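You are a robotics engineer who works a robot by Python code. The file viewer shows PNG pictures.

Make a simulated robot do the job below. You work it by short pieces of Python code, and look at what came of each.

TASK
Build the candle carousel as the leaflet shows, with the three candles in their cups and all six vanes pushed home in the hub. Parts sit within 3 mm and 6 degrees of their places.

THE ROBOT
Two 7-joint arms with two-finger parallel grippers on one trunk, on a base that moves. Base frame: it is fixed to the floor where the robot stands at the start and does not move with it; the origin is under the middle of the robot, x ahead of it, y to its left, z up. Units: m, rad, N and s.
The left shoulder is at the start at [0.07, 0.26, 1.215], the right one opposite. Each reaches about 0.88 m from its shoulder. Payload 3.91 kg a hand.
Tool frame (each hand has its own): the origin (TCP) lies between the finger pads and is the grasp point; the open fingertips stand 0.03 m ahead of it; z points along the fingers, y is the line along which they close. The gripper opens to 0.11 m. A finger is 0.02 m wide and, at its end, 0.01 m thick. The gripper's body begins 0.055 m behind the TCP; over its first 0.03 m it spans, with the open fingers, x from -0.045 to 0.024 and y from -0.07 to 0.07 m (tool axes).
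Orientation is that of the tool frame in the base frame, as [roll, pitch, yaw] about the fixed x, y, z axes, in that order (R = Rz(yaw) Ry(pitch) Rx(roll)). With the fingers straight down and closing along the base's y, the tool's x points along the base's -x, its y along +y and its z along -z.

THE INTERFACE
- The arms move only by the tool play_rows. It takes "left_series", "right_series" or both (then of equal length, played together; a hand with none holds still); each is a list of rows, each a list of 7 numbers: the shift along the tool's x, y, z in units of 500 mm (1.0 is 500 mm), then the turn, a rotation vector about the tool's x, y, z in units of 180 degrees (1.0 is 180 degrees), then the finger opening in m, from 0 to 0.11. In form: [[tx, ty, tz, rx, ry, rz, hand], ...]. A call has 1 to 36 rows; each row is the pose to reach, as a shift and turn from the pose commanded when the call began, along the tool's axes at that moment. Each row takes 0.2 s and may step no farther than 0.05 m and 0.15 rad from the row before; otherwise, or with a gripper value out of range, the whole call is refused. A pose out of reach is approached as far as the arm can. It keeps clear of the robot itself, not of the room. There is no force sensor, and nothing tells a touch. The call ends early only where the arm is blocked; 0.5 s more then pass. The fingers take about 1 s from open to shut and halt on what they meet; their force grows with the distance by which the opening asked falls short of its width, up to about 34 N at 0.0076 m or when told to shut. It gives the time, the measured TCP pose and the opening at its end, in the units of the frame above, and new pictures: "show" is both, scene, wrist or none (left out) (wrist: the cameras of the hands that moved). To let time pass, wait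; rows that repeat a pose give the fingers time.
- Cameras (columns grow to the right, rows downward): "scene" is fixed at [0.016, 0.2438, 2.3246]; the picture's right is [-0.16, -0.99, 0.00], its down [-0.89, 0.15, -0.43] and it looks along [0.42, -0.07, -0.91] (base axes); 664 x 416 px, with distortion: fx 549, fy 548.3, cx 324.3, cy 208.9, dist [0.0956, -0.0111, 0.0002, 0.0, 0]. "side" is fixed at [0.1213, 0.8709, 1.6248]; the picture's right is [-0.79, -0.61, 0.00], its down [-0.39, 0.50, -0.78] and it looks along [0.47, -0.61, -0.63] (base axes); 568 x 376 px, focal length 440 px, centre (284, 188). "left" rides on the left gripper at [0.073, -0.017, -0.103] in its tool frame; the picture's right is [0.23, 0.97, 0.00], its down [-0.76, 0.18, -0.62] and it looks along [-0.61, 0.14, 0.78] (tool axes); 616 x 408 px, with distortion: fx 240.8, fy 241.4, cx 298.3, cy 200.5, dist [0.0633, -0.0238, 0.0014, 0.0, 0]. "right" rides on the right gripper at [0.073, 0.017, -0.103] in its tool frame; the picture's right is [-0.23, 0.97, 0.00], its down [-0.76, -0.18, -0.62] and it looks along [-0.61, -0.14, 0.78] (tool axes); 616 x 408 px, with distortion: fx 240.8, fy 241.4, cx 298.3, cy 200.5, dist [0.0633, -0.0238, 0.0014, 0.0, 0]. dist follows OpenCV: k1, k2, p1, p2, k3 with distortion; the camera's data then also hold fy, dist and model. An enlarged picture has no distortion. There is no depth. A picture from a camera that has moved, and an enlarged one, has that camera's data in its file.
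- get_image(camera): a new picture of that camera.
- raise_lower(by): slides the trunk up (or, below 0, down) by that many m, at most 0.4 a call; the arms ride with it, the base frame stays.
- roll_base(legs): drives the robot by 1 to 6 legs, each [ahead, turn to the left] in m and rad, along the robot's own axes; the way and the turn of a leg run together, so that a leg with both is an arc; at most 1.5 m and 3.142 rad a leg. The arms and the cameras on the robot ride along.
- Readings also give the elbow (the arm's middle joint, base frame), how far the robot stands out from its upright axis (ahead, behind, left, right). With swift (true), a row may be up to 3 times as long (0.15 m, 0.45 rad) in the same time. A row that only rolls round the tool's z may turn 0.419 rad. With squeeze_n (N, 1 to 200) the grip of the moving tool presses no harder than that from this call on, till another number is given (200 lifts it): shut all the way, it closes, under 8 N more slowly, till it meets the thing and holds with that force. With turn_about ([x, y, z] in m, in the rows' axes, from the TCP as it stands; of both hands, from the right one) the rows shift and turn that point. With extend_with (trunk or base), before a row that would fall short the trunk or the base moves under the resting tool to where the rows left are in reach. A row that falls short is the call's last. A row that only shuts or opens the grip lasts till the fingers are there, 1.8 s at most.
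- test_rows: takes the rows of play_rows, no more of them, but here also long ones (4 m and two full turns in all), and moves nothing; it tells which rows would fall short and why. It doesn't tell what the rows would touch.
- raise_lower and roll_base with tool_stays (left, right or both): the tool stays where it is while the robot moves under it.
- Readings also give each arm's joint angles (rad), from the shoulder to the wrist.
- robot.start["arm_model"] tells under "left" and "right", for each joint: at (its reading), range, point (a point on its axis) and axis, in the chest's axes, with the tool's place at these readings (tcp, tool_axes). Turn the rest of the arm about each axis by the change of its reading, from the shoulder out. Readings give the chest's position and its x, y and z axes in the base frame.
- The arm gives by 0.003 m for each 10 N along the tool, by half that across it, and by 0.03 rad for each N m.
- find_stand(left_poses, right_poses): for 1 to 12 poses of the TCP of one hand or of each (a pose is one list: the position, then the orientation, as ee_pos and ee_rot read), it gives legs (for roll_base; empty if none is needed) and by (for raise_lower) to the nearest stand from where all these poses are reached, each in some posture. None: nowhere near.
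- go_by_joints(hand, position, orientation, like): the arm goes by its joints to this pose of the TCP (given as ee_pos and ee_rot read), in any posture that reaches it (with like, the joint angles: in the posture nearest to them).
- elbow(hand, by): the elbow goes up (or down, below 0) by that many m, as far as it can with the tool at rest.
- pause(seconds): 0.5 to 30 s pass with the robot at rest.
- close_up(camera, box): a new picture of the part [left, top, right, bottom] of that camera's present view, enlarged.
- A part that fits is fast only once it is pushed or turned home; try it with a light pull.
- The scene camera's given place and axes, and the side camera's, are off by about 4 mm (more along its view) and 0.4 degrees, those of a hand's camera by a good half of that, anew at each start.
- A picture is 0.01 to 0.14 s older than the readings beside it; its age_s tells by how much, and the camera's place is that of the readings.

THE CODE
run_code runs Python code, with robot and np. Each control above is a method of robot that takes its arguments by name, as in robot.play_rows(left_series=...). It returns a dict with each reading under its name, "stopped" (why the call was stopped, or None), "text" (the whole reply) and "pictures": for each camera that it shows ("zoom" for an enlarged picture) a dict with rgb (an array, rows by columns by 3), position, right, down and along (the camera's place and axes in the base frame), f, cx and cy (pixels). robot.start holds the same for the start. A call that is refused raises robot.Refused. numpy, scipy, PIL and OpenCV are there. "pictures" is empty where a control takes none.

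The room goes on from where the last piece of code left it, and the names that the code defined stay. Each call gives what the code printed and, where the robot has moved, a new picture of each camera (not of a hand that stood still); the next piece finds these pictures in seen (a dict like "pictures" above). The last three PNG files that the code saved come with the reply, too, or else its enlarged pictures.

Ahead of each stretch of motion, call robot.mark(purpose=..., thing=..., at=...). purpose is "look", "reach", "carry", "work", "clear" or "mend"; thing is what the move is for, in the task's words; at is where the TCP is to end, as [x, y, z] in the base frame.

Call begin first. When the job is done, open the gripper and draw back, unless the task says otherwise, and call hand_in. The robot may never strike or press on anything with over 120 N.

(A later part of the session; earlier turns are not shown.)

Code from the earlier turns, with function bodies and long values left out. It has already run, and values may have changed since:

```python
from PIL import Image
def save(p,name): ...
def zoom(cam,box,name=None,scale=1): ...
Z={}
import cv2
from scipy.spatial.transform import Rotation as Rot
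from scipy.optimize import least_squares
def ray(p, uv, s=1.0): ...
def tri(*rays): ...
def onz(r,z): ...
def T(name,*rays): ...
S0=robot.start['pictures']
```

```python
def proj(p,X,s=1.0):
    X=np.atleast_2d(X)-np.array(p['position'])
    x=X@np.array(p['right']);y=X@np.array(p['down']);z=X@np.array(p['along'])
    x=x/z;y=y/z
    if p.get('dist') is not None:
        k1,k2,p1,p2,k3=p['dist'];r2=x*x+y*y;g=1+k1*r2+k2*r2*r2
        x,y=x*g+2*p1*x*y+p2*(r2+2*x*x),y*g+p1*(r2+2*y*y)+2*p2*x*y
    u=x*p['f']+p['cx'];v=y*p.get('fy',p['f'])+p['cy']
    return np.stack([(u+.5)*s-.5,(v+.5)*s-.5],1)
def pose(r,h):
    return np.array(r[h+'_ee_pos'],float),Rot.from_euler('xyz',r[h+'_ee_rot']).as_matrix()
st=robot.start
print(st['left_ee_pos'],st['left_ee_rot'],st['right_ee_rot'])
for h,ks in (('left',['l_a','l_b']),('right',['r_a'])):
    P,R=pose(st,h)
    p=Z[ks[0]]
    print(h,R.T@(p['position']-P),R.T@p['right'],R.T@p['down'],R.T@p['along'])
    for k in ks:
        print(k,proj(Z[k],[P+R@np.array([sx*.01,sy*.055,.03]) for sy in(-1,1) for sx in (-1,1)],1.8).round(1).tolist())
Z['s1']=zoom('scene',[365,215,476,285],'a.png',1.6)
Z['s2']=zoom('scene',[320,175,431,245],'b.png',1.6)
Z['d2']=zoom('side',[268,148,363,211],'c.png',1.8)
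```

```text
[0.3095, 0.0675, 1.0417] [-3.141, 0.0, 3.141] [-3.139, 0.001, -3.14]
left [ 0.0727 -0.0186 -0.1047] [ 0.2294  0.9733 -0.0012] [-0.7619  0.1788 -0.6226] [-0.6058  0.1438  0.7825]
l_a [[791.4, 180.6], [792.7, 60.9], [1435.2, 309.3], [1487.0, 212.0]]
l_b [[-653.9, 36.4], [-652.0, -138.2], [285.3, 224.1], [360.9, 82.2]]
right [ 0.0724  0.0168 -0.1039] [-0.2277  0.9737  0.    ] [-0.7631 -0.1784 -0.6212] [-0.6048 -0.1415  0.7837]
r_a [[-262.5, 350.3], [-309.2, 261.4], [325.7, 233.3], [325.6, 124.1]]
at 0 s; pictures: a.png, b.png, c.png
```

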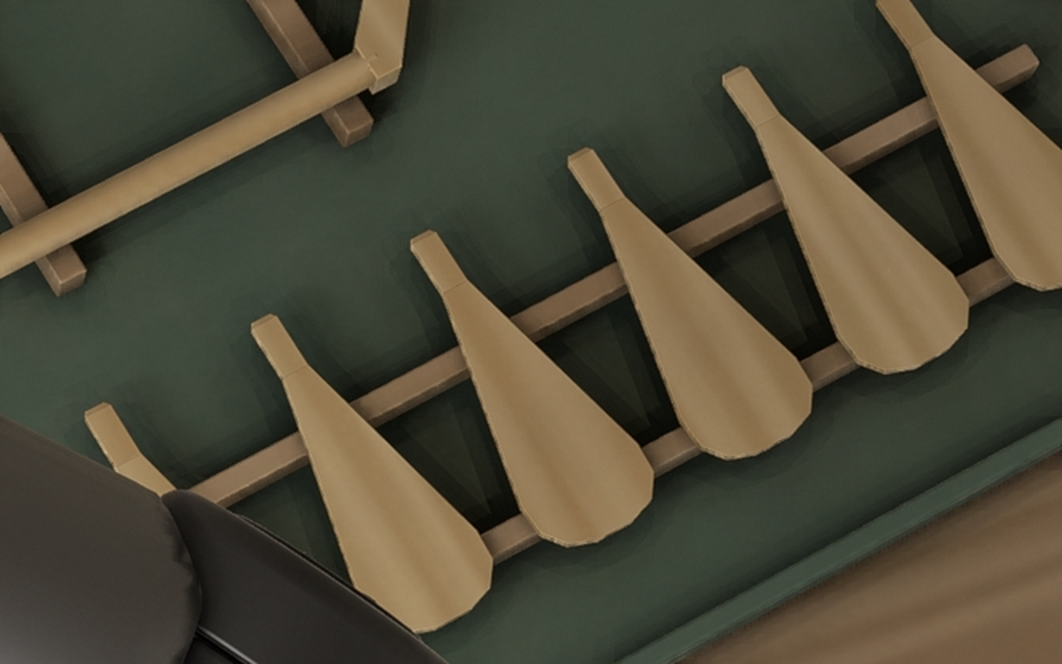

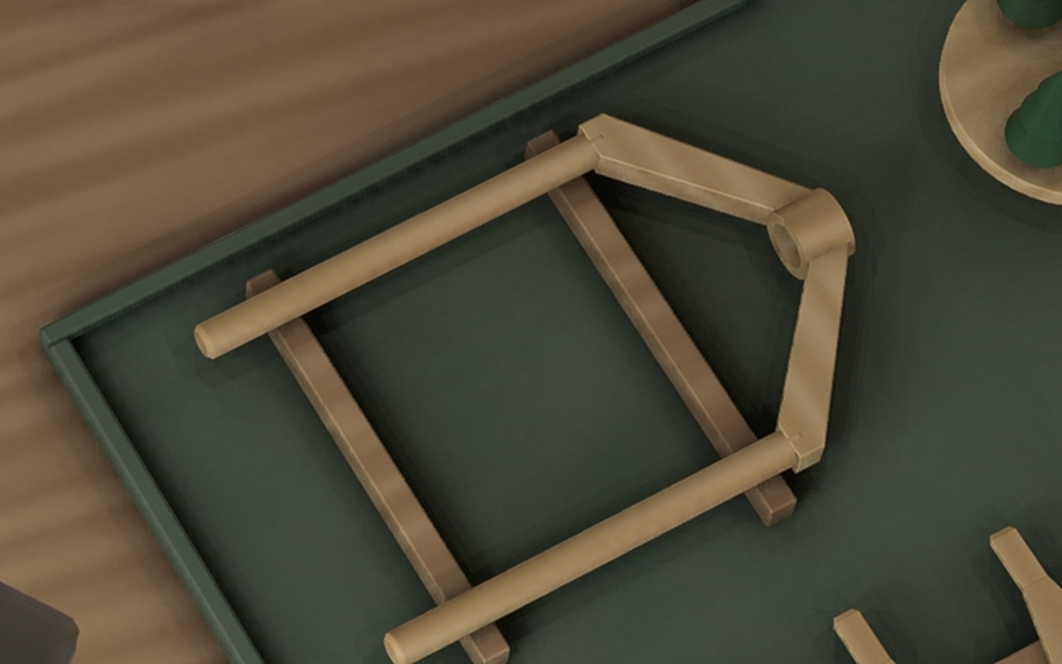

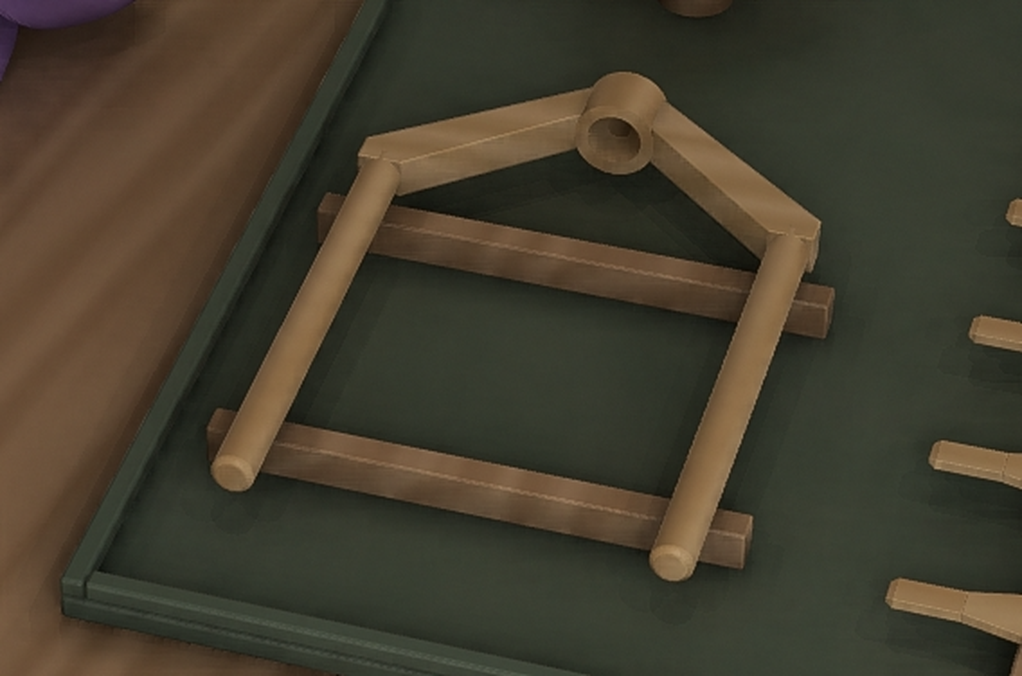

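```python
from PIL import ImageDraw
def grid(im,step=50):
    d=ImageDraw.Draw(im)
    for x in range(0,im.width,step):
        for y in range(0,im.height,step):
            d.line([(x-2,y),(x+2,y)],fill=(0,255,255));d.line([(x,y-2),(x,y+2)],fill=(0,255,255))
    for x in range(0,im.width,2*step): d.text((x+2,1),str(x),fill=(255,255,0))
    for y in range(2*step,im.height,2*step): d.text((1,y+2),str(y),fill=(255,255,0))
    return im
def show(p,name,s=1.8,pts=None,gain=1.0,g=False,lines=None):
    a=np.clip(p['rgb'].astype(float)*gain,0,255).astype(np.uint8)
    im=Image.fromarray(a); im=im.resize((round(im.width*s),round(im.height*s)),Image.LANCZOS)
    if g: grid(im)
    d=ImageDraw.Draw(im)
    if pts is not None:
        for u,v in pts:
            d.ellipse([u-1.5,v-1.5,u+1.5,v+1.5],fill=(0,255,0))
    if lines is not None:
        for L in lines: d.line([tuple(q) for q in L],fill=(0,255,255),width=1)
    if name: im.save(name)
    return im
Z['lf1']=zoom('left',[150,110,252,178]);Z['lf2']=zoom('left',[345,155,447,223])
Z['rf1']=zoom('right',[150,155,252,223]);Z['rf2']=zoom('right',[350,110,452,178])
def pair(a,b,name,s=1.0,gain=1.0):
    A=show(a,None,s,gain=gain);B=show(b,None,s,gain=gain)
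    im=Image.new('RGB',(A.width+B.width,max(A.height,B.height)));im.paste(A,(0,0));im.paste(B,(A.width,0));im.save(name)
pair(Z['lf1'],Z['lf2'],'a.png',gain=1.3);pair(Z['rf1'],Z['rf2'],'b.png',gain=1.6)
Z['d_rf']=zoom('side',[495,30,568,110],'c.png',1.8)
print(Z['lf1']['rgb'].shape)
```

```text
(411, 616, 3)
at 0 s; pictures: a.png, b.png, c.png
```

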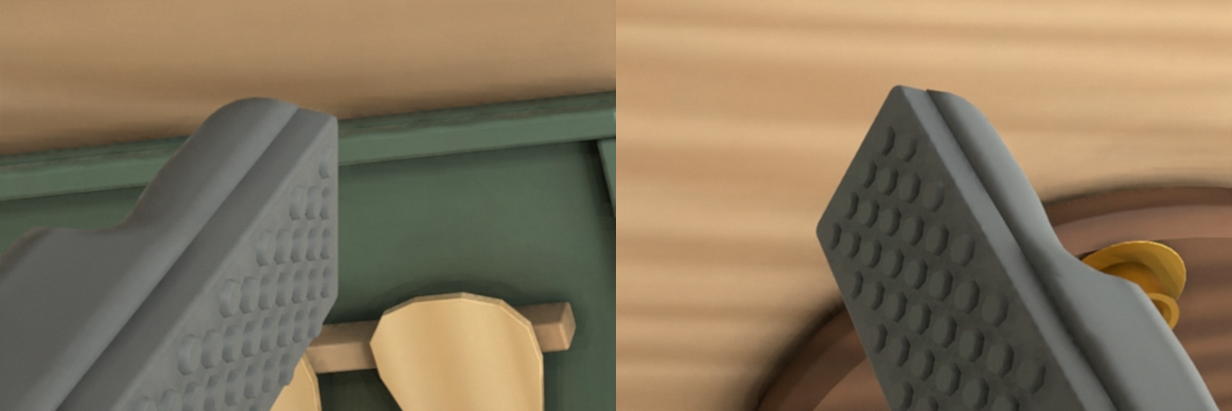

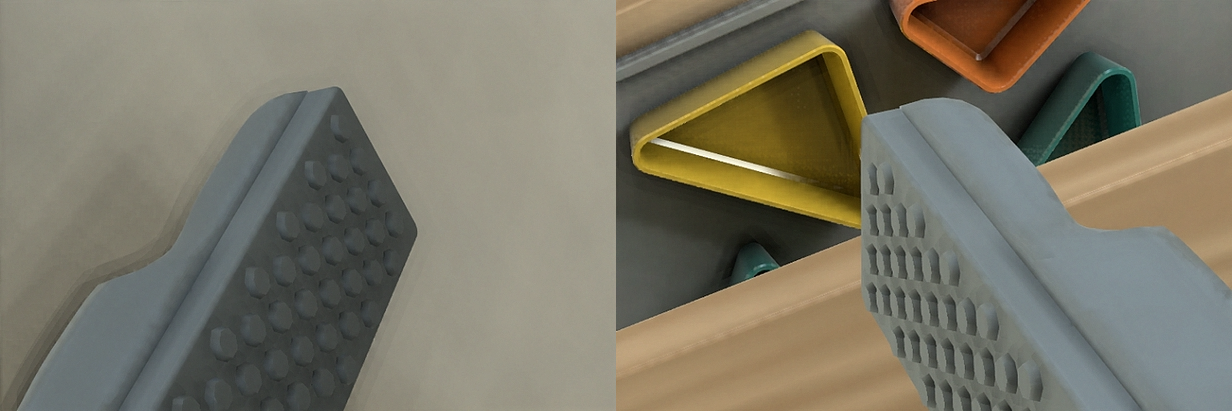

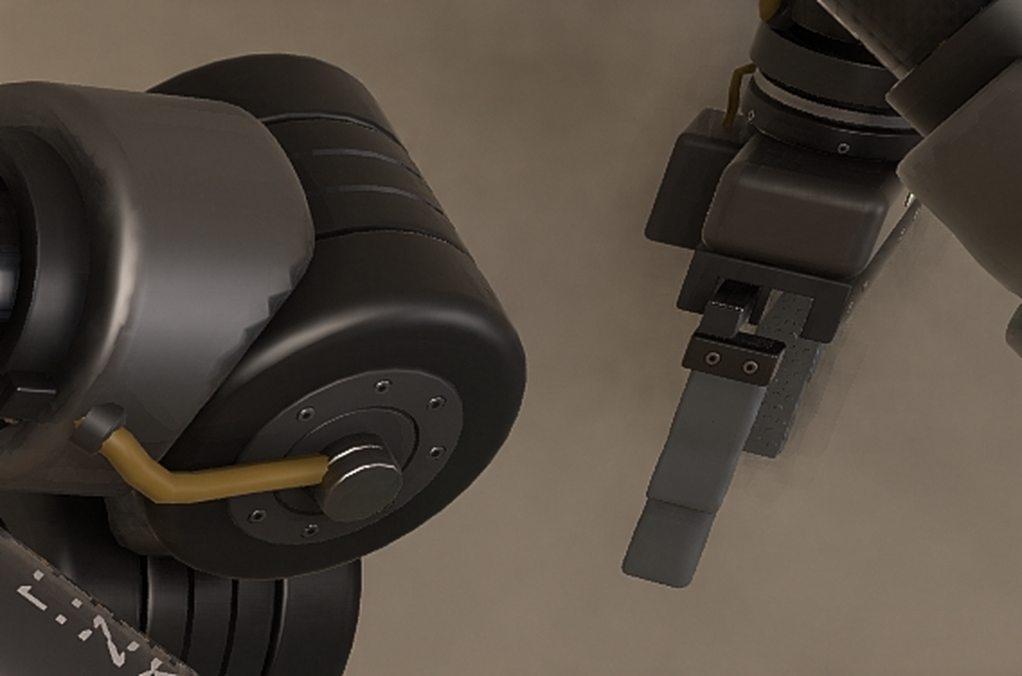

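```python
def rv(v): return Rot.from_rotvec(v).as_matrix()
def lg(R): return Rot.from_matrix(R).as_rotvec()
def orth(M):
    U,_,V=np.linalg.svd(M); return U@V
def camR(p): return orth(np.stack([p['right'],p['down'],p['along']],1))
def nrm(p,uv,s):
    o,d=ray(p,uv,s); c=camR(p).T@d; return c[:2]/c[2]
# nominal mounts (tool frame), refined by averaging
Rm0={'right':None,'left':None}
a=np.array([-0.6053,-0.1427,0.7831]); r_=np.array([-0.2290,0.9734,0.]); Rm0['right']=orth(np.stack([r_,np.cross(a,r_),a],1))
a=np.array([-0.6053,0.1427,0.7831]); r_=np.array([0.2290,0.9734,0.]); Rm0['left']=orth(np.stack([r_,np.cross(a,r_),a],1))
tm0={'right':np.array([0.0728,0.0172,-0.1034]),'left':np.array([0.0728,-0.0172,-0.1034])}
FIX={c:(np.array(S0[c]['position']),camR(S0[c])) for c in('scene','side')}
STN={}   # station -> dict(hand,P,R)
def add_station(name,h,r,p=None,cmd=None):
    Ps=[pose(r,h)[0]];Rs=[pose(r,h)[1]]
    if p is not None:
        R=camR(p)@Rm0[h].T; Rs.append(R);Ps.append(p['position']-R@tm0[h])
    if cmd is not None:
        Ps.append(cmd[0]);Rs.append(cmd[1])
    STN[name]=dict(h=h,P=np.mean(Ps,0),R=orth(np.mean(Rs,0)),sp=0.0007/np.sqrt(len(Ps)),sr=0.0012/np.sqrt(len(Ps)))
add_station('L0','left',st,S0['left']);add_station('R0','right',st,S0['right'])
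OBS=[]  # (view,point,xy,sigma_rad)
def ob(view,pt,p,uv,s,px=2.0):
    OBS.append((view,pt,nrm(p,uv,s),max(px/(p['f']*s),0.00025)))
TOOLPT={}  # point -> (prior xyz in tool,sigma)
def camera(view,C):
    if view in FIX:
        o,R=FIX[view];c=C[view];return o+R@c[:3],R@rv(c[3:])
    s=STN[view];h=s['h'];P,R=stpose(view,C);c=C[h]
    return P+R@(tm0[h]+Rm0[h]@c[:3]),R@Rm0[h]@rv(c[3:])
def stpose(view,C):
    s=STN[view];d=C.get(view,np.zeros(6));return s['P']+d[:3],rv(d[3:])@s['R']
CAL={k:np.zeros(6) for k in('scene','side','left','right')};PT={}
EXTRA=[]
# a point name 'x@STN' is tool-frame point x seen while the hand is at station STN
def wpt(name,X,C):
    if '@' in name:
        n,s=name.split('@');P,R=stpose(s,C);return P+R@X[n]
    return X[name]
def BA(verbose=True):
    views=sorted({o[0] for o in OBS if o[0] in STN}|{o[1].split('@')[1] for o in OBS if '@' in o[1]})
    names=sorted({o[1].split('@')[0] for o in OBS})
    for n in names:
        if n not in PT:
            if n in TOOLPT: PT[n]=np.array(TOOLPT[n][0],float)
            else:
                rs=[]
                for v,q,xy,_ in OBS:
                    if q==n:
                        o,R=camera(v,CAL);d=R@np.r_[xy,1];rs.append((o,d/np.linalg.norm(d)))
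                PT[n]=tri(*rs)[0] if len(rs)>1 else onz(rs[0],0.8)
    ck=['scene','side','left','right']+views
    x0=np.concatenate([CAL.get(k,np.zeros(6)) for k in ck]+[PT[n] for n in names])
    def un(x):
        C={k:x[6*i:6*i+6] for i,k in enumerate(ck)};o=6*len(ck)
        return C,{n:x[o+3*i:o+3*i+3] for i,n in enumerate(names)}
    def f(x):
        C,X=un(x);cams={v:camera(v,C) for v in {o[0] for o in OBS}};r=[]
        for v,n,xy,sg in OBS:
            o,R=cams[v];c=R.T@(wpt(n,X,C)-o);r.append((c[:2]/c[2]-xy)/sg)
        for k in('scene','side'): r.append(C[k]/np.array([.003,.003,.006,.005,.005,.005]))
        for k in('left','right'): r.append(C[k]/np.array([.002,.002,.003,.003,.003,.003]))
        for k in views: r.append(C[k]/np.array([STN[k]['sp']]*3+[STN[k]['sr']]*3))
        for n in names:
            if n in TOOLPT: r.append((X[n]-TOOLPT[n][0])/TOOLPT[n][1])
        for e in EXTRA: r.append(np.atleast_1d(e(X)))
        return np.concatenate(r)
    s=least_squares(f,x0,x_scale=0.001,loss='soft_l1',f_scale=2.0,max_nfev=25)
    C,X=un(s.x);CAL.update(C);PT.update(X)
    global COV
    Cv=np.linalg.pinv(s.jac.T@s.jac);sd=np.sqrt(np.diag(Cv));COV=un(sd)
    if verbose:
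        rr=s.fun[:2*len(OBS)].reshape(-1,2);print('rms',np.sqrt((rr**2).mean()))
        for o,q in zip(OBS,rr):
            if np.abs(q).max()>2.5: print('  big',o[0],o[1],q.round(1))
        for k in ck[:4]: print(k,(CAL[k]*1000).round(1),'+-',(COV[0][k]*1000).round(1))
    return s
def pp(*ns):
    for n in ns: print(n,PT[n],(COV[1][n]*1000).round(1))
# pad corners
for h,S,(k1,k2),uv in (('L','L0',('lf1','lf2'),[(339,112),(338,302),(281,80),(199,231)]),('R','R0',('rf1','rf2'),[(340,82),(419,233),(246,112),(245,305)])):
    for nm,k,q,xyz in zip(('a','b','c','d'),(k1,k1,k2,k2),uv,[(.01,-.055,.03),(-.01,-.055,.03),(.01,.055,.03),(-.01,.055,.03)]):
        TOOLPT[h+'pad'+nm]=(np.array(xyz),0.0004); ob(S,h+'pad'+nm+'@'+S,Z[k],q,1.0,2)
for n,q in dict(V2=(733,70),V3=(579,152),V4=(422,234),V5=(262,318),V6=(95,406)).items(): ob('scene',n,Z['s1'],q,1.6)
ob('scene','V1',Z['s_hub'],(488,518),1.6)
for n,q in dict(V1=(440,60),V2=(414,138),V3=(388,219),V4=(360,306),V5=(331,399),V6=(298,502)).items(): ob('side',n,Z['d_van'],q,1.8)
for n,q in dict(V6=(913,405),V5=(786,416),V4=(665,427)).items(): ob('L0',n,Z['l_a'],q,1.8)
for n,q in dict(V4=(825,401),V5=(956,353),V6=(1098,303)).items(): ob('R0',n,Z['r_a'],q,1.8)
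ob('scene','sockL',Z['s_base'],(396,396),1.6);ob('side','sockL',Z['d_base'],(473,425),1.8);ob('L0','sockL',Z['l_b'],(772,499),1.8)
ob('side','sockR',Z['d_base'],(543,146),1.8);ob('L0','sockR',Z['l_b'],(391,557),1.8)
ob('scene','bear',Z['s_base'],(527,298),1.6);ob('side','bear',Z['d_base'],(509,265),1.8)
ob('scene','cupA',Z['s_base'],(305,268),1.6);ob('side','cupA',Z['d_base'],(282,403),1.8)
for n,a,b in (('c1',(507,57),(238,227)),('c2',(600,181),(431,257)),('c3',(697,308),(630,287)),('knob',(747,477),(812,382))):
    ob('scene',n,Z['s_hub'],a,1.6,2.5);ob('side',n,Z['d_hub'],b,1.8)
ob('L0','c3',Z['l_a'],(26,604),1.8,3);ob('L0','c2',Z['l_a'],(143,691),1.8,3)
for n,a,b in (('legF',(203,341),(232,472)),('legN',(394,649),(671,562)),('bore',(787,246),(614,139)),('roofF',(604,114),(368,138)),('roofN',(825,450),(820,222)),('trayFL',(42,329),(63,580)),('rail1',(796,502),(833,290))):
    ob('scene',n,Z['s2'],a,1.6);ob('side',n,Z['d2'],b,1.8)
ob('side','trayNL',Z['d_tray'],(770,628),1.8,3);ob('L0','trayNL',Z['l_a'],(961,63),1.8,3)
ob('scene','trayNR',Z['s_hub'],(976,637),1.6,4);ob('side','trayNR',Z['d_tray'],(841,194),1.8,3);ob('R0','trayNR',Z['r_a'],(151,444),1.8,3)
ob('scene','trayFR',Z['s_hub'],(502,20),1.6,3);ob('side','trayFR',Z['d_hub'],(130,315),1.8,3)
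for n,a,b in (('tree1',(301,191),(203,372)),('tree2',(408,246),(347,356)),('tree3',(309,293),(316,429))):
    ob('scene',n,Z['s_hub'],a,1.6);ob('side',n,Z['d_hub'],b,1.8)
ob('side','Rpada@R0',Z['d_rf'],(778,458),1.8,3);ob('side','Rpadb@R0',Z['d_rf'],(743,452),1.8,8)
EXTRA[:]=[lambda X:(np.array([X['V%d'%i][2] for i in range(1,7)])-np.mean([X['V%d'%i][2] for i in range(1,7)]))/0.0002,
          lambda X:(X['sockL'][2]-X['sockR'][2])/0.0002,lambda X:(X['legF'][2]-X['legN'][2])/0.0002,
          lambda X:((X['sockL']+X['sockR'])/2-X['bear'])[:2]/0.0003,
          lambda X:np.array([X['c1'][2]-X['c2'][2],X['c3'][2]-X['c2'][2]])/0.0003,
          lambda X:np.array([X[k][2]-X['trayFL'][2] for k in('trayNL','trayNR','trayFR')])/0.0006]
s=BA();pp(*[n for n in PT if 'pad' not in n])
```

```text
rms 1.3853797347524788
  big scene V4 [-5.   1.5]
  big scene V5 [-4.5  2.1]
  big scene V6 [-3.5  1.1]
  big side V1 [ 0.7 -2.9]
  big side V2 [ 0.6 -3.2]
  big side V3 [ 0.8 -2.8]
  big scene sockL [-2.8  0.1]
  big side sockL [ 0.9 -3.2]
  big side sockR [-0.  -2.8]
  big scene bear [-1.7  3.4]
  big side bear [0.5 2.7]
  big side c1 [ 0.1 -3.6]
  big side trayNL [-0.8  2.6]
  big scene trayNR [-2.   3.6]
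  big R0 trayNR [-0.5  2.6]
scene [-1.2 -0.3 -2.1  2.  -1.1 -2. ] +- [2.9 2.8 4.2 1.9 1.9 1.9]
side [-0.6 -0.3 -1.2 -0.2  2.9  0.9] +- [2.5 2.4 3.9 2.  2.  2. ]
left [-1.2 -2.3  4.4  2.3  0.5  2.3] +- [0.5 0.5 0.6 2.9 2.3 2. ]
right [ 1.3 -2.5  4.1  0.4 -4.7 -0.9] +- [0.6 0.5 0.7 2.6 3.  2. ]
V1 [ 0.641  -0.2673  0.8103] [1.9 1.8 2.1]
V2 [ 0.6218 -0.2111  0.8103] [1.8 1.6 2.1]
V3 [ 0.6021 -0.1559  0.8103] [1.7 1.5 2.1]
V4 [ 0.5822 -0.0976  0.8105] [1.6 1.3 2.1]
V5 [ 0.5623 -0.0423  0.8105] [1.5 1.2 2.1]
V6 [0.5427 0.0139 0.8104] [1.5 1.2 2.1]
bear [0.5226 0.3642 0.8287] [1.4 1.7 3. ]
bore [ 0.7123 -0.1126  0.8083] [2.1 1.8 2.6]
c1 [ 0.8325 -0.315   0.871 ] [2.6 2.3 2.4]
c2 [ 0.7632 -0.3353  0.8707] [2.4 2.4 2.4]
c3 [ 0.6961 -0.3589  0.871 ] [2.2 2.4 2.4]
cupA [0.5547 0.4459 0.8164] [2.  2.1 3.3]
knob [ 0.6261 -0.3676  0.8525] [2.1 2.7 2.8]
legF [0.7085 0.0809 0.8095] [2.  1.6 2.4]
legN [0.5939 0.0401 0.8095] [1.6 1.6 2.4]
rail1 [ 0.6262 -0.0968  0.8017] [1.8 1.7 2.6]
roofF [ 0.7667 -0.063   0.8131] [2.3 1.8 2.7]
roofN [ 0.6378 -0.107   0.8144] [1.9 1.7 2.6]
sockL [0.495  0.4181 0.8279] [1.4 1.9 2.1]
sockR [0.5495 0.3109 0.8279] [1.5 1.6 2.1]
trayFL [0.7268 0.1312 0.7968] [2.1 1.5 2.4]
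trayFR [ 0.8967 -0.3478  0.7947] [3.1 2.6 2.8]
trayNL [0.382  0.0164 0.7981] [1.4 1.3 2.6]
trayNR [ 0.5509 -0.4588  0.7978] [2.7 2.1 2.5]
tree1 [ 0.7772 -0.2068  0.8776] [2.4 2.2 2.7]
tree2 [ 0.7437 -0.2454  0.8778] [2.3 2.2 2.7]
tree3 [ 0.7268 -0.1978  0.8787] [2.2 2.2 2.6]
at 0 s; pictures: none, as the robot has not moved
```

```python
for h in 'LR':
    for nm in 'abcd':
        x=TOOLPT[h+'pad'+nm][0].copy(); x[2]=0.028; TOOLPT[h+'pad'+nm]=(x,np.array([0.003,0.0008,0.009]))
def padsym(X):
    A=np.array([X[h+'pad'+n]*np.array(sg) for h in 'LR' for n,sg in zip('abcd',[(1,-1,1),(-1,-1,1),(1,1,1),(-1,1,1)])])
    return ((A-A.mean(0))/0.0001).ravel()
EXTRA.append(padsym)
s=BA();pp(*[n for n in PT])
```

```text
rms 0.6349283022358918
  big R0 trayNR [0.5 4.1]
  big side Rpadb@R0 [-3.2 -1.2]
scene [-1.1 -0.3  1.5  1.6 -2.8 -1.4] +- [2.8 2.8 3.8 1.9 1.8 1.6]
side [ 0.5 -3.5  1.2  2.4  4.6  2.8] +- [2.3 2.5 3.5 2.1 1.9 1.7]
left [-1.1 -0.4  1.2  0.5  0.3  1.2] +- [0.4 1.  1.3 2.5 2.1 1.4]
right [ 0.8 -0.7  0.5 -1.4 -0.6 -1. ] +- [0.4 1.  1.3 2.5 2.2 1.5]
Lpada [ 0.01  -0.055  0.027] [0.1 0.3 1.5]
Lpadb [-0.01  -0.055  0.027] [0.1 0.3 1.5]
Lpadc [0.01  0.055 0.027] [0.1 0.3 1.5]
Lpadd [-0.01   0.055  0.027] [0.1 0.3 1.5]
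Rpada [ 0.01  -0.055  0.027] [0.1 0.3 1.5]
Rpadb [-0.01  -0.055  0.027] [0.1 0.3 1.5]
Rpadc [0.01  0.055 0.027] [0.1 0.3 1.5]
Rpadd [-0.01   0.055  0.027] [0.1 0.3 1.5]
V1 [ 0.635  -0.2594  0.8217] [1.7 1.4 2.2]
V2 [ 0.6164 -0.204   0.8217] [1.6 1.3 2.2]
V3 [ 0.5971 -0.1495  0.8217] [1.5 1.2 2.2]
V4 [ 0.5781 -0.0946  0.8217] [1.4 1.  2.2]
V5 [ 0.5586 -0.0398  0.8217] [1.3 1.  2.2]
V6 [0.5391 0.0162 0.8216] [1.3 1.  2.2]
bear [0.5201 0.3637 0.843 ] [1.3 1.5 2.4]
bore [ 0.7036 -0.1042  0.8257] [1.8 1.3 2.5]
c1 [ 0.8226 -0.3051  0.8834] [2.3 1.8 2.4]
c2 [ 0.7562 -0.3283  0.8835] [2.1 1.8 2.4]
c3 [ 0.6899 -0.3516  0.8835] [1.9 1.8 2.4]
cupA [0.5486 0.447  0.834 ] [1.7 1.8 2.8]
knob [ 0.6182 -0.3552  0.8693] [1.8 2.2 2.7]
legF [0.7002 0.0864 0.8263] [1.7 1.2 2.3]
legN [0.5873 0.0464 0.8263] [1.4 1.2 2.3]
rail1 [ 0.619  -0.0888  0.8187] [1.6 1.3 2.5]
roofF [ 0.7571 -0.0551  0.8307] [2.  1.3 2.5]
roofN [ 0.6303 -0.0988  0.8313] [1.6 1.3 2.5]
sockL [0.493  0.4173 0.8356] [1.2 1.7 2.2]
sockR [0.5472 0.31   0.8356] [1.4 1.4 2.2]
trayFL [0.7194 0.1352 0.8116] [1.8 1.3 2.4]
trayFR [ 0.8843 -0.3354  0.8116] [2.6 2.  2.5]
trayNL [0.3794 0.0174 0.8117] [1.3 1.2 2.5]
trayNR [ 0.5481 -0.454   0.8116] [2.3 1.8 2.5]
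tree1 [ 0.767  -0.1967  0.8944] [2.1 1.7 2.5]
tree2 [ 0.734  -0.2348  0.8945] [2.  1.7 2.5]
tree3 [ 0.7176 -0.188   0.8951] [1.9 1.6 2.5]
at 0 s; pictures: none, as the robot has not moved
```

```python
OBS[:]=[o for o in OBS if not(o[0]=='R0' and o[1]=='trayNR') and not(o[0]=='side' and o[1].startswith('Rpadb'))]
s=BA();print(s.status,s.nfev);s=BA(False);pp('bear','sockL','sockR','V1','V6','c1','knob','Rpada')
def cor(p,view):
    o,R=camera(view,CAL);q=dict(p);q.update(position=o,right=R[:,0],down=R[:,1],along=R[:,2]);return q
def RY(view,p,uv,s): return ray(cor(p,view),uv,s)
def onvert(r,xy):
    o,d=r;t=((np.array(xy[:2])-o[:2])@d[:2])/(d[:2]@d[:2]);return o+t*d
def width(view,p,u1,u2,s,X):
    o,R=camera(view,CAL);z=(R.T@(np.array(X)-o))[2];return np.linalg.norm(np.subtract(u1,u2))/s/p['f']*z
B=PT['bear']
print('bearing OD',width('side',Z['d_base'],(477,265),(543,265),1.8,B),'funnel',width('side',Z['d_base'],(491,265),(529,265),1.8,B),'hole',width('side',Z['d_base'],(500,265),(519,265),1.8,B))
print('bearing foot',onvert(RY('side',Z['d_base'],(509,311),1.8),B))
print('sock OD',width('side',Z['d_base'],(438,425),(508,425),1.8,PT['sockL']),'ID',width('side',Z['d_base'],(453,425),(494,425),1.8,PT['sockL']))
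print('cup OD',width('side',Z['d_base'],(250,403),(315,403),1.8,PT['cupA']),'ID',width('side',Z['d_base'],(260,403),(305,403),1.8,PT['cupA']))
for n,uv in dict(cupB=(371,119),cupC=(770,319)).items():
    X=onz(RY('side',Z['d_base'],uv,1.8),PT['cupA'][2]);print(n,X,np.linalg.norm((X-B)[:2]),np.degrees(np.arctan2(*(X-B)[1::-1])))
X=PT['cupA'];print(np.linalg.norm((X-B)[:2]),np.degrees(np.arctan2(*(X-B)[1::-1])))
X=PT['sockL']-PT['sockR'];print('sock',np.linalg.norm(X),np.degrees(np.arctan2(X[1],X[0])))
X=PT['legF']-PT['legN'];print('legs',np.linalg.norm(X),np.degrees(np.arctan2(X[1],X[0])))
print('plate D',width('side',Z['d_base'],(187,340),(834,340),1.8,B-[0,0,.03]))
sf=T('shaft foot',RY('scene',Z['s_hub'],(318,300),1.6),RY('side',Z['d_hub'],(279,512),1.8))
print('tree centre',(PT['tree1']+PT['tree2']+PT['tree3'])/3)
print('shaft top',onvert(RY('scene',Z['s_hub'],(412,47),1.6),sf))
print('shaft D',width('side',Z['d_hub'],(285,300),(304,301),1.8,sf+[0,0,.07]),'disc',width('side',Z['d_hub'],(147,515),(408,520),1.8,sf))
print('candle D',width('side',Z['d_hub'],(597,370),(638,373),1.8,PT['c3']),'holder top',onvert(RY('side',Z['d_hub'],(607,445),1.8),PT['c3']),'holder foot',onvert(RY('side',Z['d_hub'],(604,472),1.8),PT['c3']))
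print('leg D',width('side',Z['d2'],(650,562),(693,562),1.8,PT['legN']),'boss',width('side',Z['d2'],(575,139),(654,139),1.8,PT['bore']),'funnel',width('side',Z['d2'],(587,139),(641,139),1.8,PT['bore']))
print('bore from legs',np.linalg.norm(PT['bore']-(PT['legF']+PT['legN'])/2))
print('knob D',width('side',Z['d_hub'],(778,412),(839,414),1.8,PT['knob']),'neck',width('side',Z['d_hub'],(782,452),(823,454),1.8,PT['knob']))
T('hub top corner',RY('scene',Z['s_hub'],(663,477),1.6),RY('side',Z['d_hub'],(797,503),1.8))
T('hub bottom corner',RY('scene',Z['s_hub'],(645,503),1.6),RY('side',Z['d_hub'],(788,572),1.8))
for nm,uv in dict(tl=(73,210),tr=(452,84),br=(552,262),bl=(113,414),fr2=(400,327)).items(): print(nm,onz(RY('scene',S0['scene'],uv,1),0.80))
for nm,uv in dict(e1=(0,91),e2=(300,97),e3=(610,102)).items(): print(nm,onz(RY('L0',S0['left'],uv,1),0.80))
print('corner',onz(RY('R0',Z['r_a'],(51,318),1.8),0.80))
for nm,uv in dict(w1=(265,0),w2=(304,90)).items(): print(nm,onz(RY('R0',S0['right'],uv,1),0.0))
for nm,uv in dict(w1=(480,318),w2=(512,365)).items(): print(nm,onz(RY('scene',S0['scene'],uv,1),0.0))
for nm,uv in dict(w1=(410,278),w2=(565,330)).items(): print(nm,onz(RY('side',S0['side'],uv,1),0.06))
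print('base front',onz(RY('L0',S0['left'],(300,20),1),0.25),onz(RY('L0',S0['left'],(300,20),1),0.1))
T('leaf top R',RY('scene',S0['scene'],(243,133),1),RY('side',S0['side'],(172,140),1))
T('leaf bot L',RY('scene',S0['scene'],(132,267),1),RY('side',S0['side'],(125,375),1))
print(onz(RY('side',S0['side'],(235,240),1),0.80))
```

```text
rms 0.4361380392010608
scene [-0.9 -0.3  1.5  1.6 -2.9 -1.5] +- [2.8 2.8 3.9 1.9 1.8 1.6]
side [ 1.4 -3.2  1.   3.   3.9  3.7] +- [2.4 2.5 3.5 2.1 1.9 1.7]
left [-1.1 -0.5  1.2 -0.   0.2  1.1] +- [0.4 1.  1.3 2.5 2.1 1.4]
right [ 0.7 -0.5  0.4  0.  -0.3 -0.4] +- [0.4 1.  1.3 2.5 2.3 1.5]
2 5
bear [0.5201 0.3636 0.8433] [1.3 1.5 2.4]
sockL [0.493  0.4172 0.8358] [1.2 1.7 2.2]
sockR [0.5471 0.3099 0.8358] [1.4 1.4 2.2]
V1 [ 0.635  -0.2594  0.822 ] [1.7 1.5 2.2]
V6 [0.5391 0.0162 0.8219] [1.3 1.  2.2]
c1 [ 0.8224 -0.3049  0.8841] [2.3 1.9 2.4]
knob [ 0.618  -0.355   0.8698] [1.9 2.3 2.7]
Rpada [ 0.01  -0.055  0.027] [0.1 0.3 1.5]
bearing OD 0.02199473580905611 funnel 0.012663635768850491 hole 0.006331817884425246
bearing foot [0.5203 0.3638 0.8192]
sock OD 0.022359006965627114 ID 0.013095989794153023
cup OD 0.020952771370987753 ID 0.014505764795299214
cupB [0.6037 0.336  0.8345] 0.08804462689756984 -18.291860060889626
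cupC [0.4421 0.3234 0.8345] 0.08771451877827989 -152.73222039327172
0.08805346847334161 71.1637380640446
sock 0.12013872019624475 116.77400253940827
legs 0.11980141165603868 19.47919557026053
plate D 0.21971331486478812
shaft foot [ 0.7384 -0.2057  0.8463] [0.2 0.2]
tree centre [ 0.7393 -0.2063  0.8953]
shaft top [ 0.7387 -0.2053  1.0533]
shaft D 0.006268159509355367 disc 0.08870223198998388
candle D 0.014385648315565878 holder top [ 0.6897 -0.3512  0.8199] holder foot [ 0.6895 -0.3514  0.8086]
leg D 0.011193169475064334 boss 0.0230424004378113 funnel 0.015750501565086204
bore from legs 0.1806688026002635
knob D 0.021033214409514448 neck 0.01414628694279863
hub top corner [ 0.6206 -0.3327  0.8392] [13.2 13.2]
hub bottom corner [ 0.6202 -0.3321  0.8119] [14.1 14.1]
tl [0.8462 0.8795 0.8   ]
tr [ 1.121 -0.372  0.8  ]
br [ 0.4535 -0.4893  0.8   ]
bl [0.2421 0.7579 0.8   ]
fr2 [ 0.336  -0.0167  0.8   ]
e1 [ 0.4143 -0.3086  0.8   ]
e2 [0.3294 0.0731 0.8   ]
e3 [0.2438 0.4802 0.8   ]
corner [ 0.4456 -0.4943  0.8   ]
w1 [ 0.1533 -0.5813  0.    ]
w2 [ 0.4859 -0.505   0.    ]
w1 [ 0.4891 -0.4953 -0.    ]
w2 [ 0.2848 -0.5661  0.    ]
w1 [ 0.454  -0.5033  0.06  ]
w2 [-0.1594 -0.6358  0.06  ]
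base front [0.2715 0.0628 0.25  ] [0.2772 0.0651 0.1   ]
leaf top R [0.8641 0.3318 1.0636] [0.1 0.1]
leaf bot L [0.6319 0.7087 0.8067] [0.8 0.8]
[0.7139 0.3045 0.8   ]
at 0 s; pictures: none, as the robot has not moved
```

```python
AM=st['arm_model']
def skew(a): return np.array([[0,-a[2],a[1]],[a[2],0,-a[0]],[-a[1],a[0],0]])
ARM={}
for h in('left','right'):
    m=AM[h];ax=np.array(m['axis']);ax/=np.linalg.norm(ax,axis=1)[:,None]
    ARM[h]=dict(q0=np.array(m['at']),ax=ax,pt=np.array(m['point']),lo=np.array(m['range'])[:,0],hi=np.array(m['range'])[:,1],tcp=np.array(m['tcp']),R=orth(np.array(m['tool_axes']).T),K=[skew(a) for a in ax])
def fk(h,q):
    m=ARM[h];R=np.eye(3);t=np.zeros(3);pts=[];axs=[]
    for i in range(7):
        pts.append(R@m['pt'][i]+t);axs.append(R@m['ax'][i])
        d=q[i]-m['q0'][i];K=m['K'][i];Ri=np.eye(3)+np.sin(d)*K+(1-np.cos(d))*K@K
        t=t+R@(m['pt'][i]-Ri@m['pt'][i]);R=R@Ri
    return R@m['tcp']+t,R@m['R'],np.array(pts),np.array(axs)
for h in('left','right'):
    P,R,pts,axs=fk(h,np.zeros(7));print(h,P,'\n',R.round(2),'\n',pts.round(3),'\n',axs.round(2))
r=robot.test_rows(right_series=[[-0.4,0.2,0,0,0,0,0.11]]);print(r['text']);print(r.keys())
```

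```text
left [ 0.0701  0.2603 -0.878 ] 
 [[-1. -0.  0.]
 [-0.  1. -0.]
 [-0. -0. -1.]] 
 [[ 0.07   0.188  0.   ]
 [ 0.07   0.26   0.   ]
 [ 0.07   0.26  -0.113]
 [ 0.101  0.26  -0.378]
 [ 0.07   0.26  -0.61 ]
 [ 0.07   0.26  -0.688]
 [ 0.07   0.26  -0.743]] 
 [[ 0. -1.  0.]
 [ 1.  0.  0.]
 [-0.  0.  1.]
 [ 0. -1.  0.]
 [ 1.  0.  0.]
 [ 0. -1.  0.]
 [-0.  0.  1.]]
right [ 0.0698 -0.2601 -0.8778] 
 [[-1. -0. -0.]
 [-0.  1. -0.]
 [ 0. -0. -1.]] 
 [[ 0.07  -0.188  0.   ]
 [ 0.07  -0.26   0.   ]
 [ 0.07  -0.26  -0.113]
 [ 0.101 -0.26  -0.378]
 [ 0.07  -0.26  -0.61 ]
 [ 0.07  -0.26  -0.688]
 [ 0.07  -0.26  -0.743]] 
 [[ 0. -1.  0.]
 [-1. -0. -0.]
 [ 0. -0. -1.]
 [-0. -1.  0.]
 [-1. -0.  0.]
 [ 0. -1.  0.]
 [-0. -0. -1.]]
every row is in reach
dict_keys(['stopped', 'text', 'every row is in reach', 'pictures'])
at 0 s; pictures: scene, side
```

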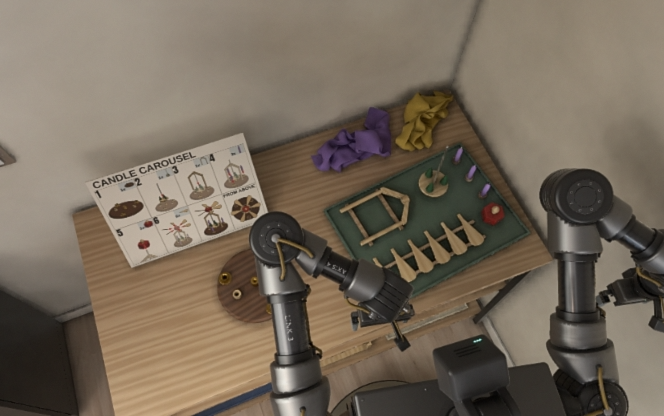

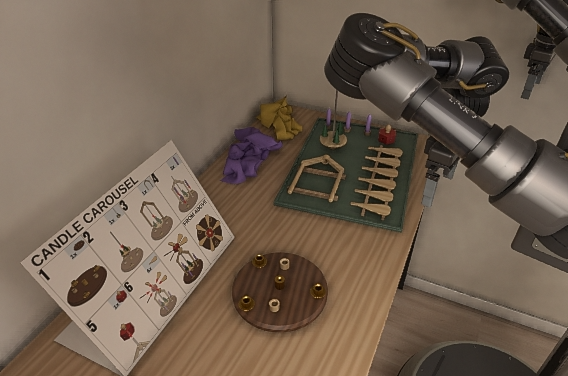

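```python
Z['s_lh']=zoom('scene',[280,230,450,360]);Z['s_rh']=zoom('scene',[520,160,664,330]);Z['d_lh']=zoom('side',[320,0,568,215])
def boxlines(P,R,lo,hi):
    c=[P+R@np.array([x,y,z]) for x in(lo[0],hi[0]) for y in(lo[1],hi[1]) for z in(lo[2],hi[2])]
    return [np.array([c[i],c[j]]) for i in range(8) for j in range(i) if bin(i^j).count('1')==1]
def draw(view,p,name,s,L3=None,P3=None,gain=1.0):
    q=cor(p,view)
    return show(p,name,s,lines=[proj(q,l,s) for l in L3] if L3 is not None else None,pts=proj(q,np.array(P3),s) if P3 is not None else None,gain=gain)
L3=[];P3=[]
for h,S in(('left','L0'),('right','R0')):
    P,R=stpose(S,CAL)
    L3+=boxlines(P,R,(-.024,-.052,-.085),(.024,.052,-.055))
    P3.append(P+R@tm0[h])
    _,_,pts,_=fk(h,np.array(st[h+'_joint angles']));pts=pts+st['chest position'];P3+=list(pts);L3.append(pts)
draw('scene',Z['s_lh'],'a.png',1.7,L3,P3,1.8);draw('scene',Z['s_rh'],'b.png',1.7,L3,P3,1.8);draw('side',Z['d_lh'],'c.png',2,L3,P3,1.8)
```

```text
at 0 s; pictures: a.png, b.png, c.png
```

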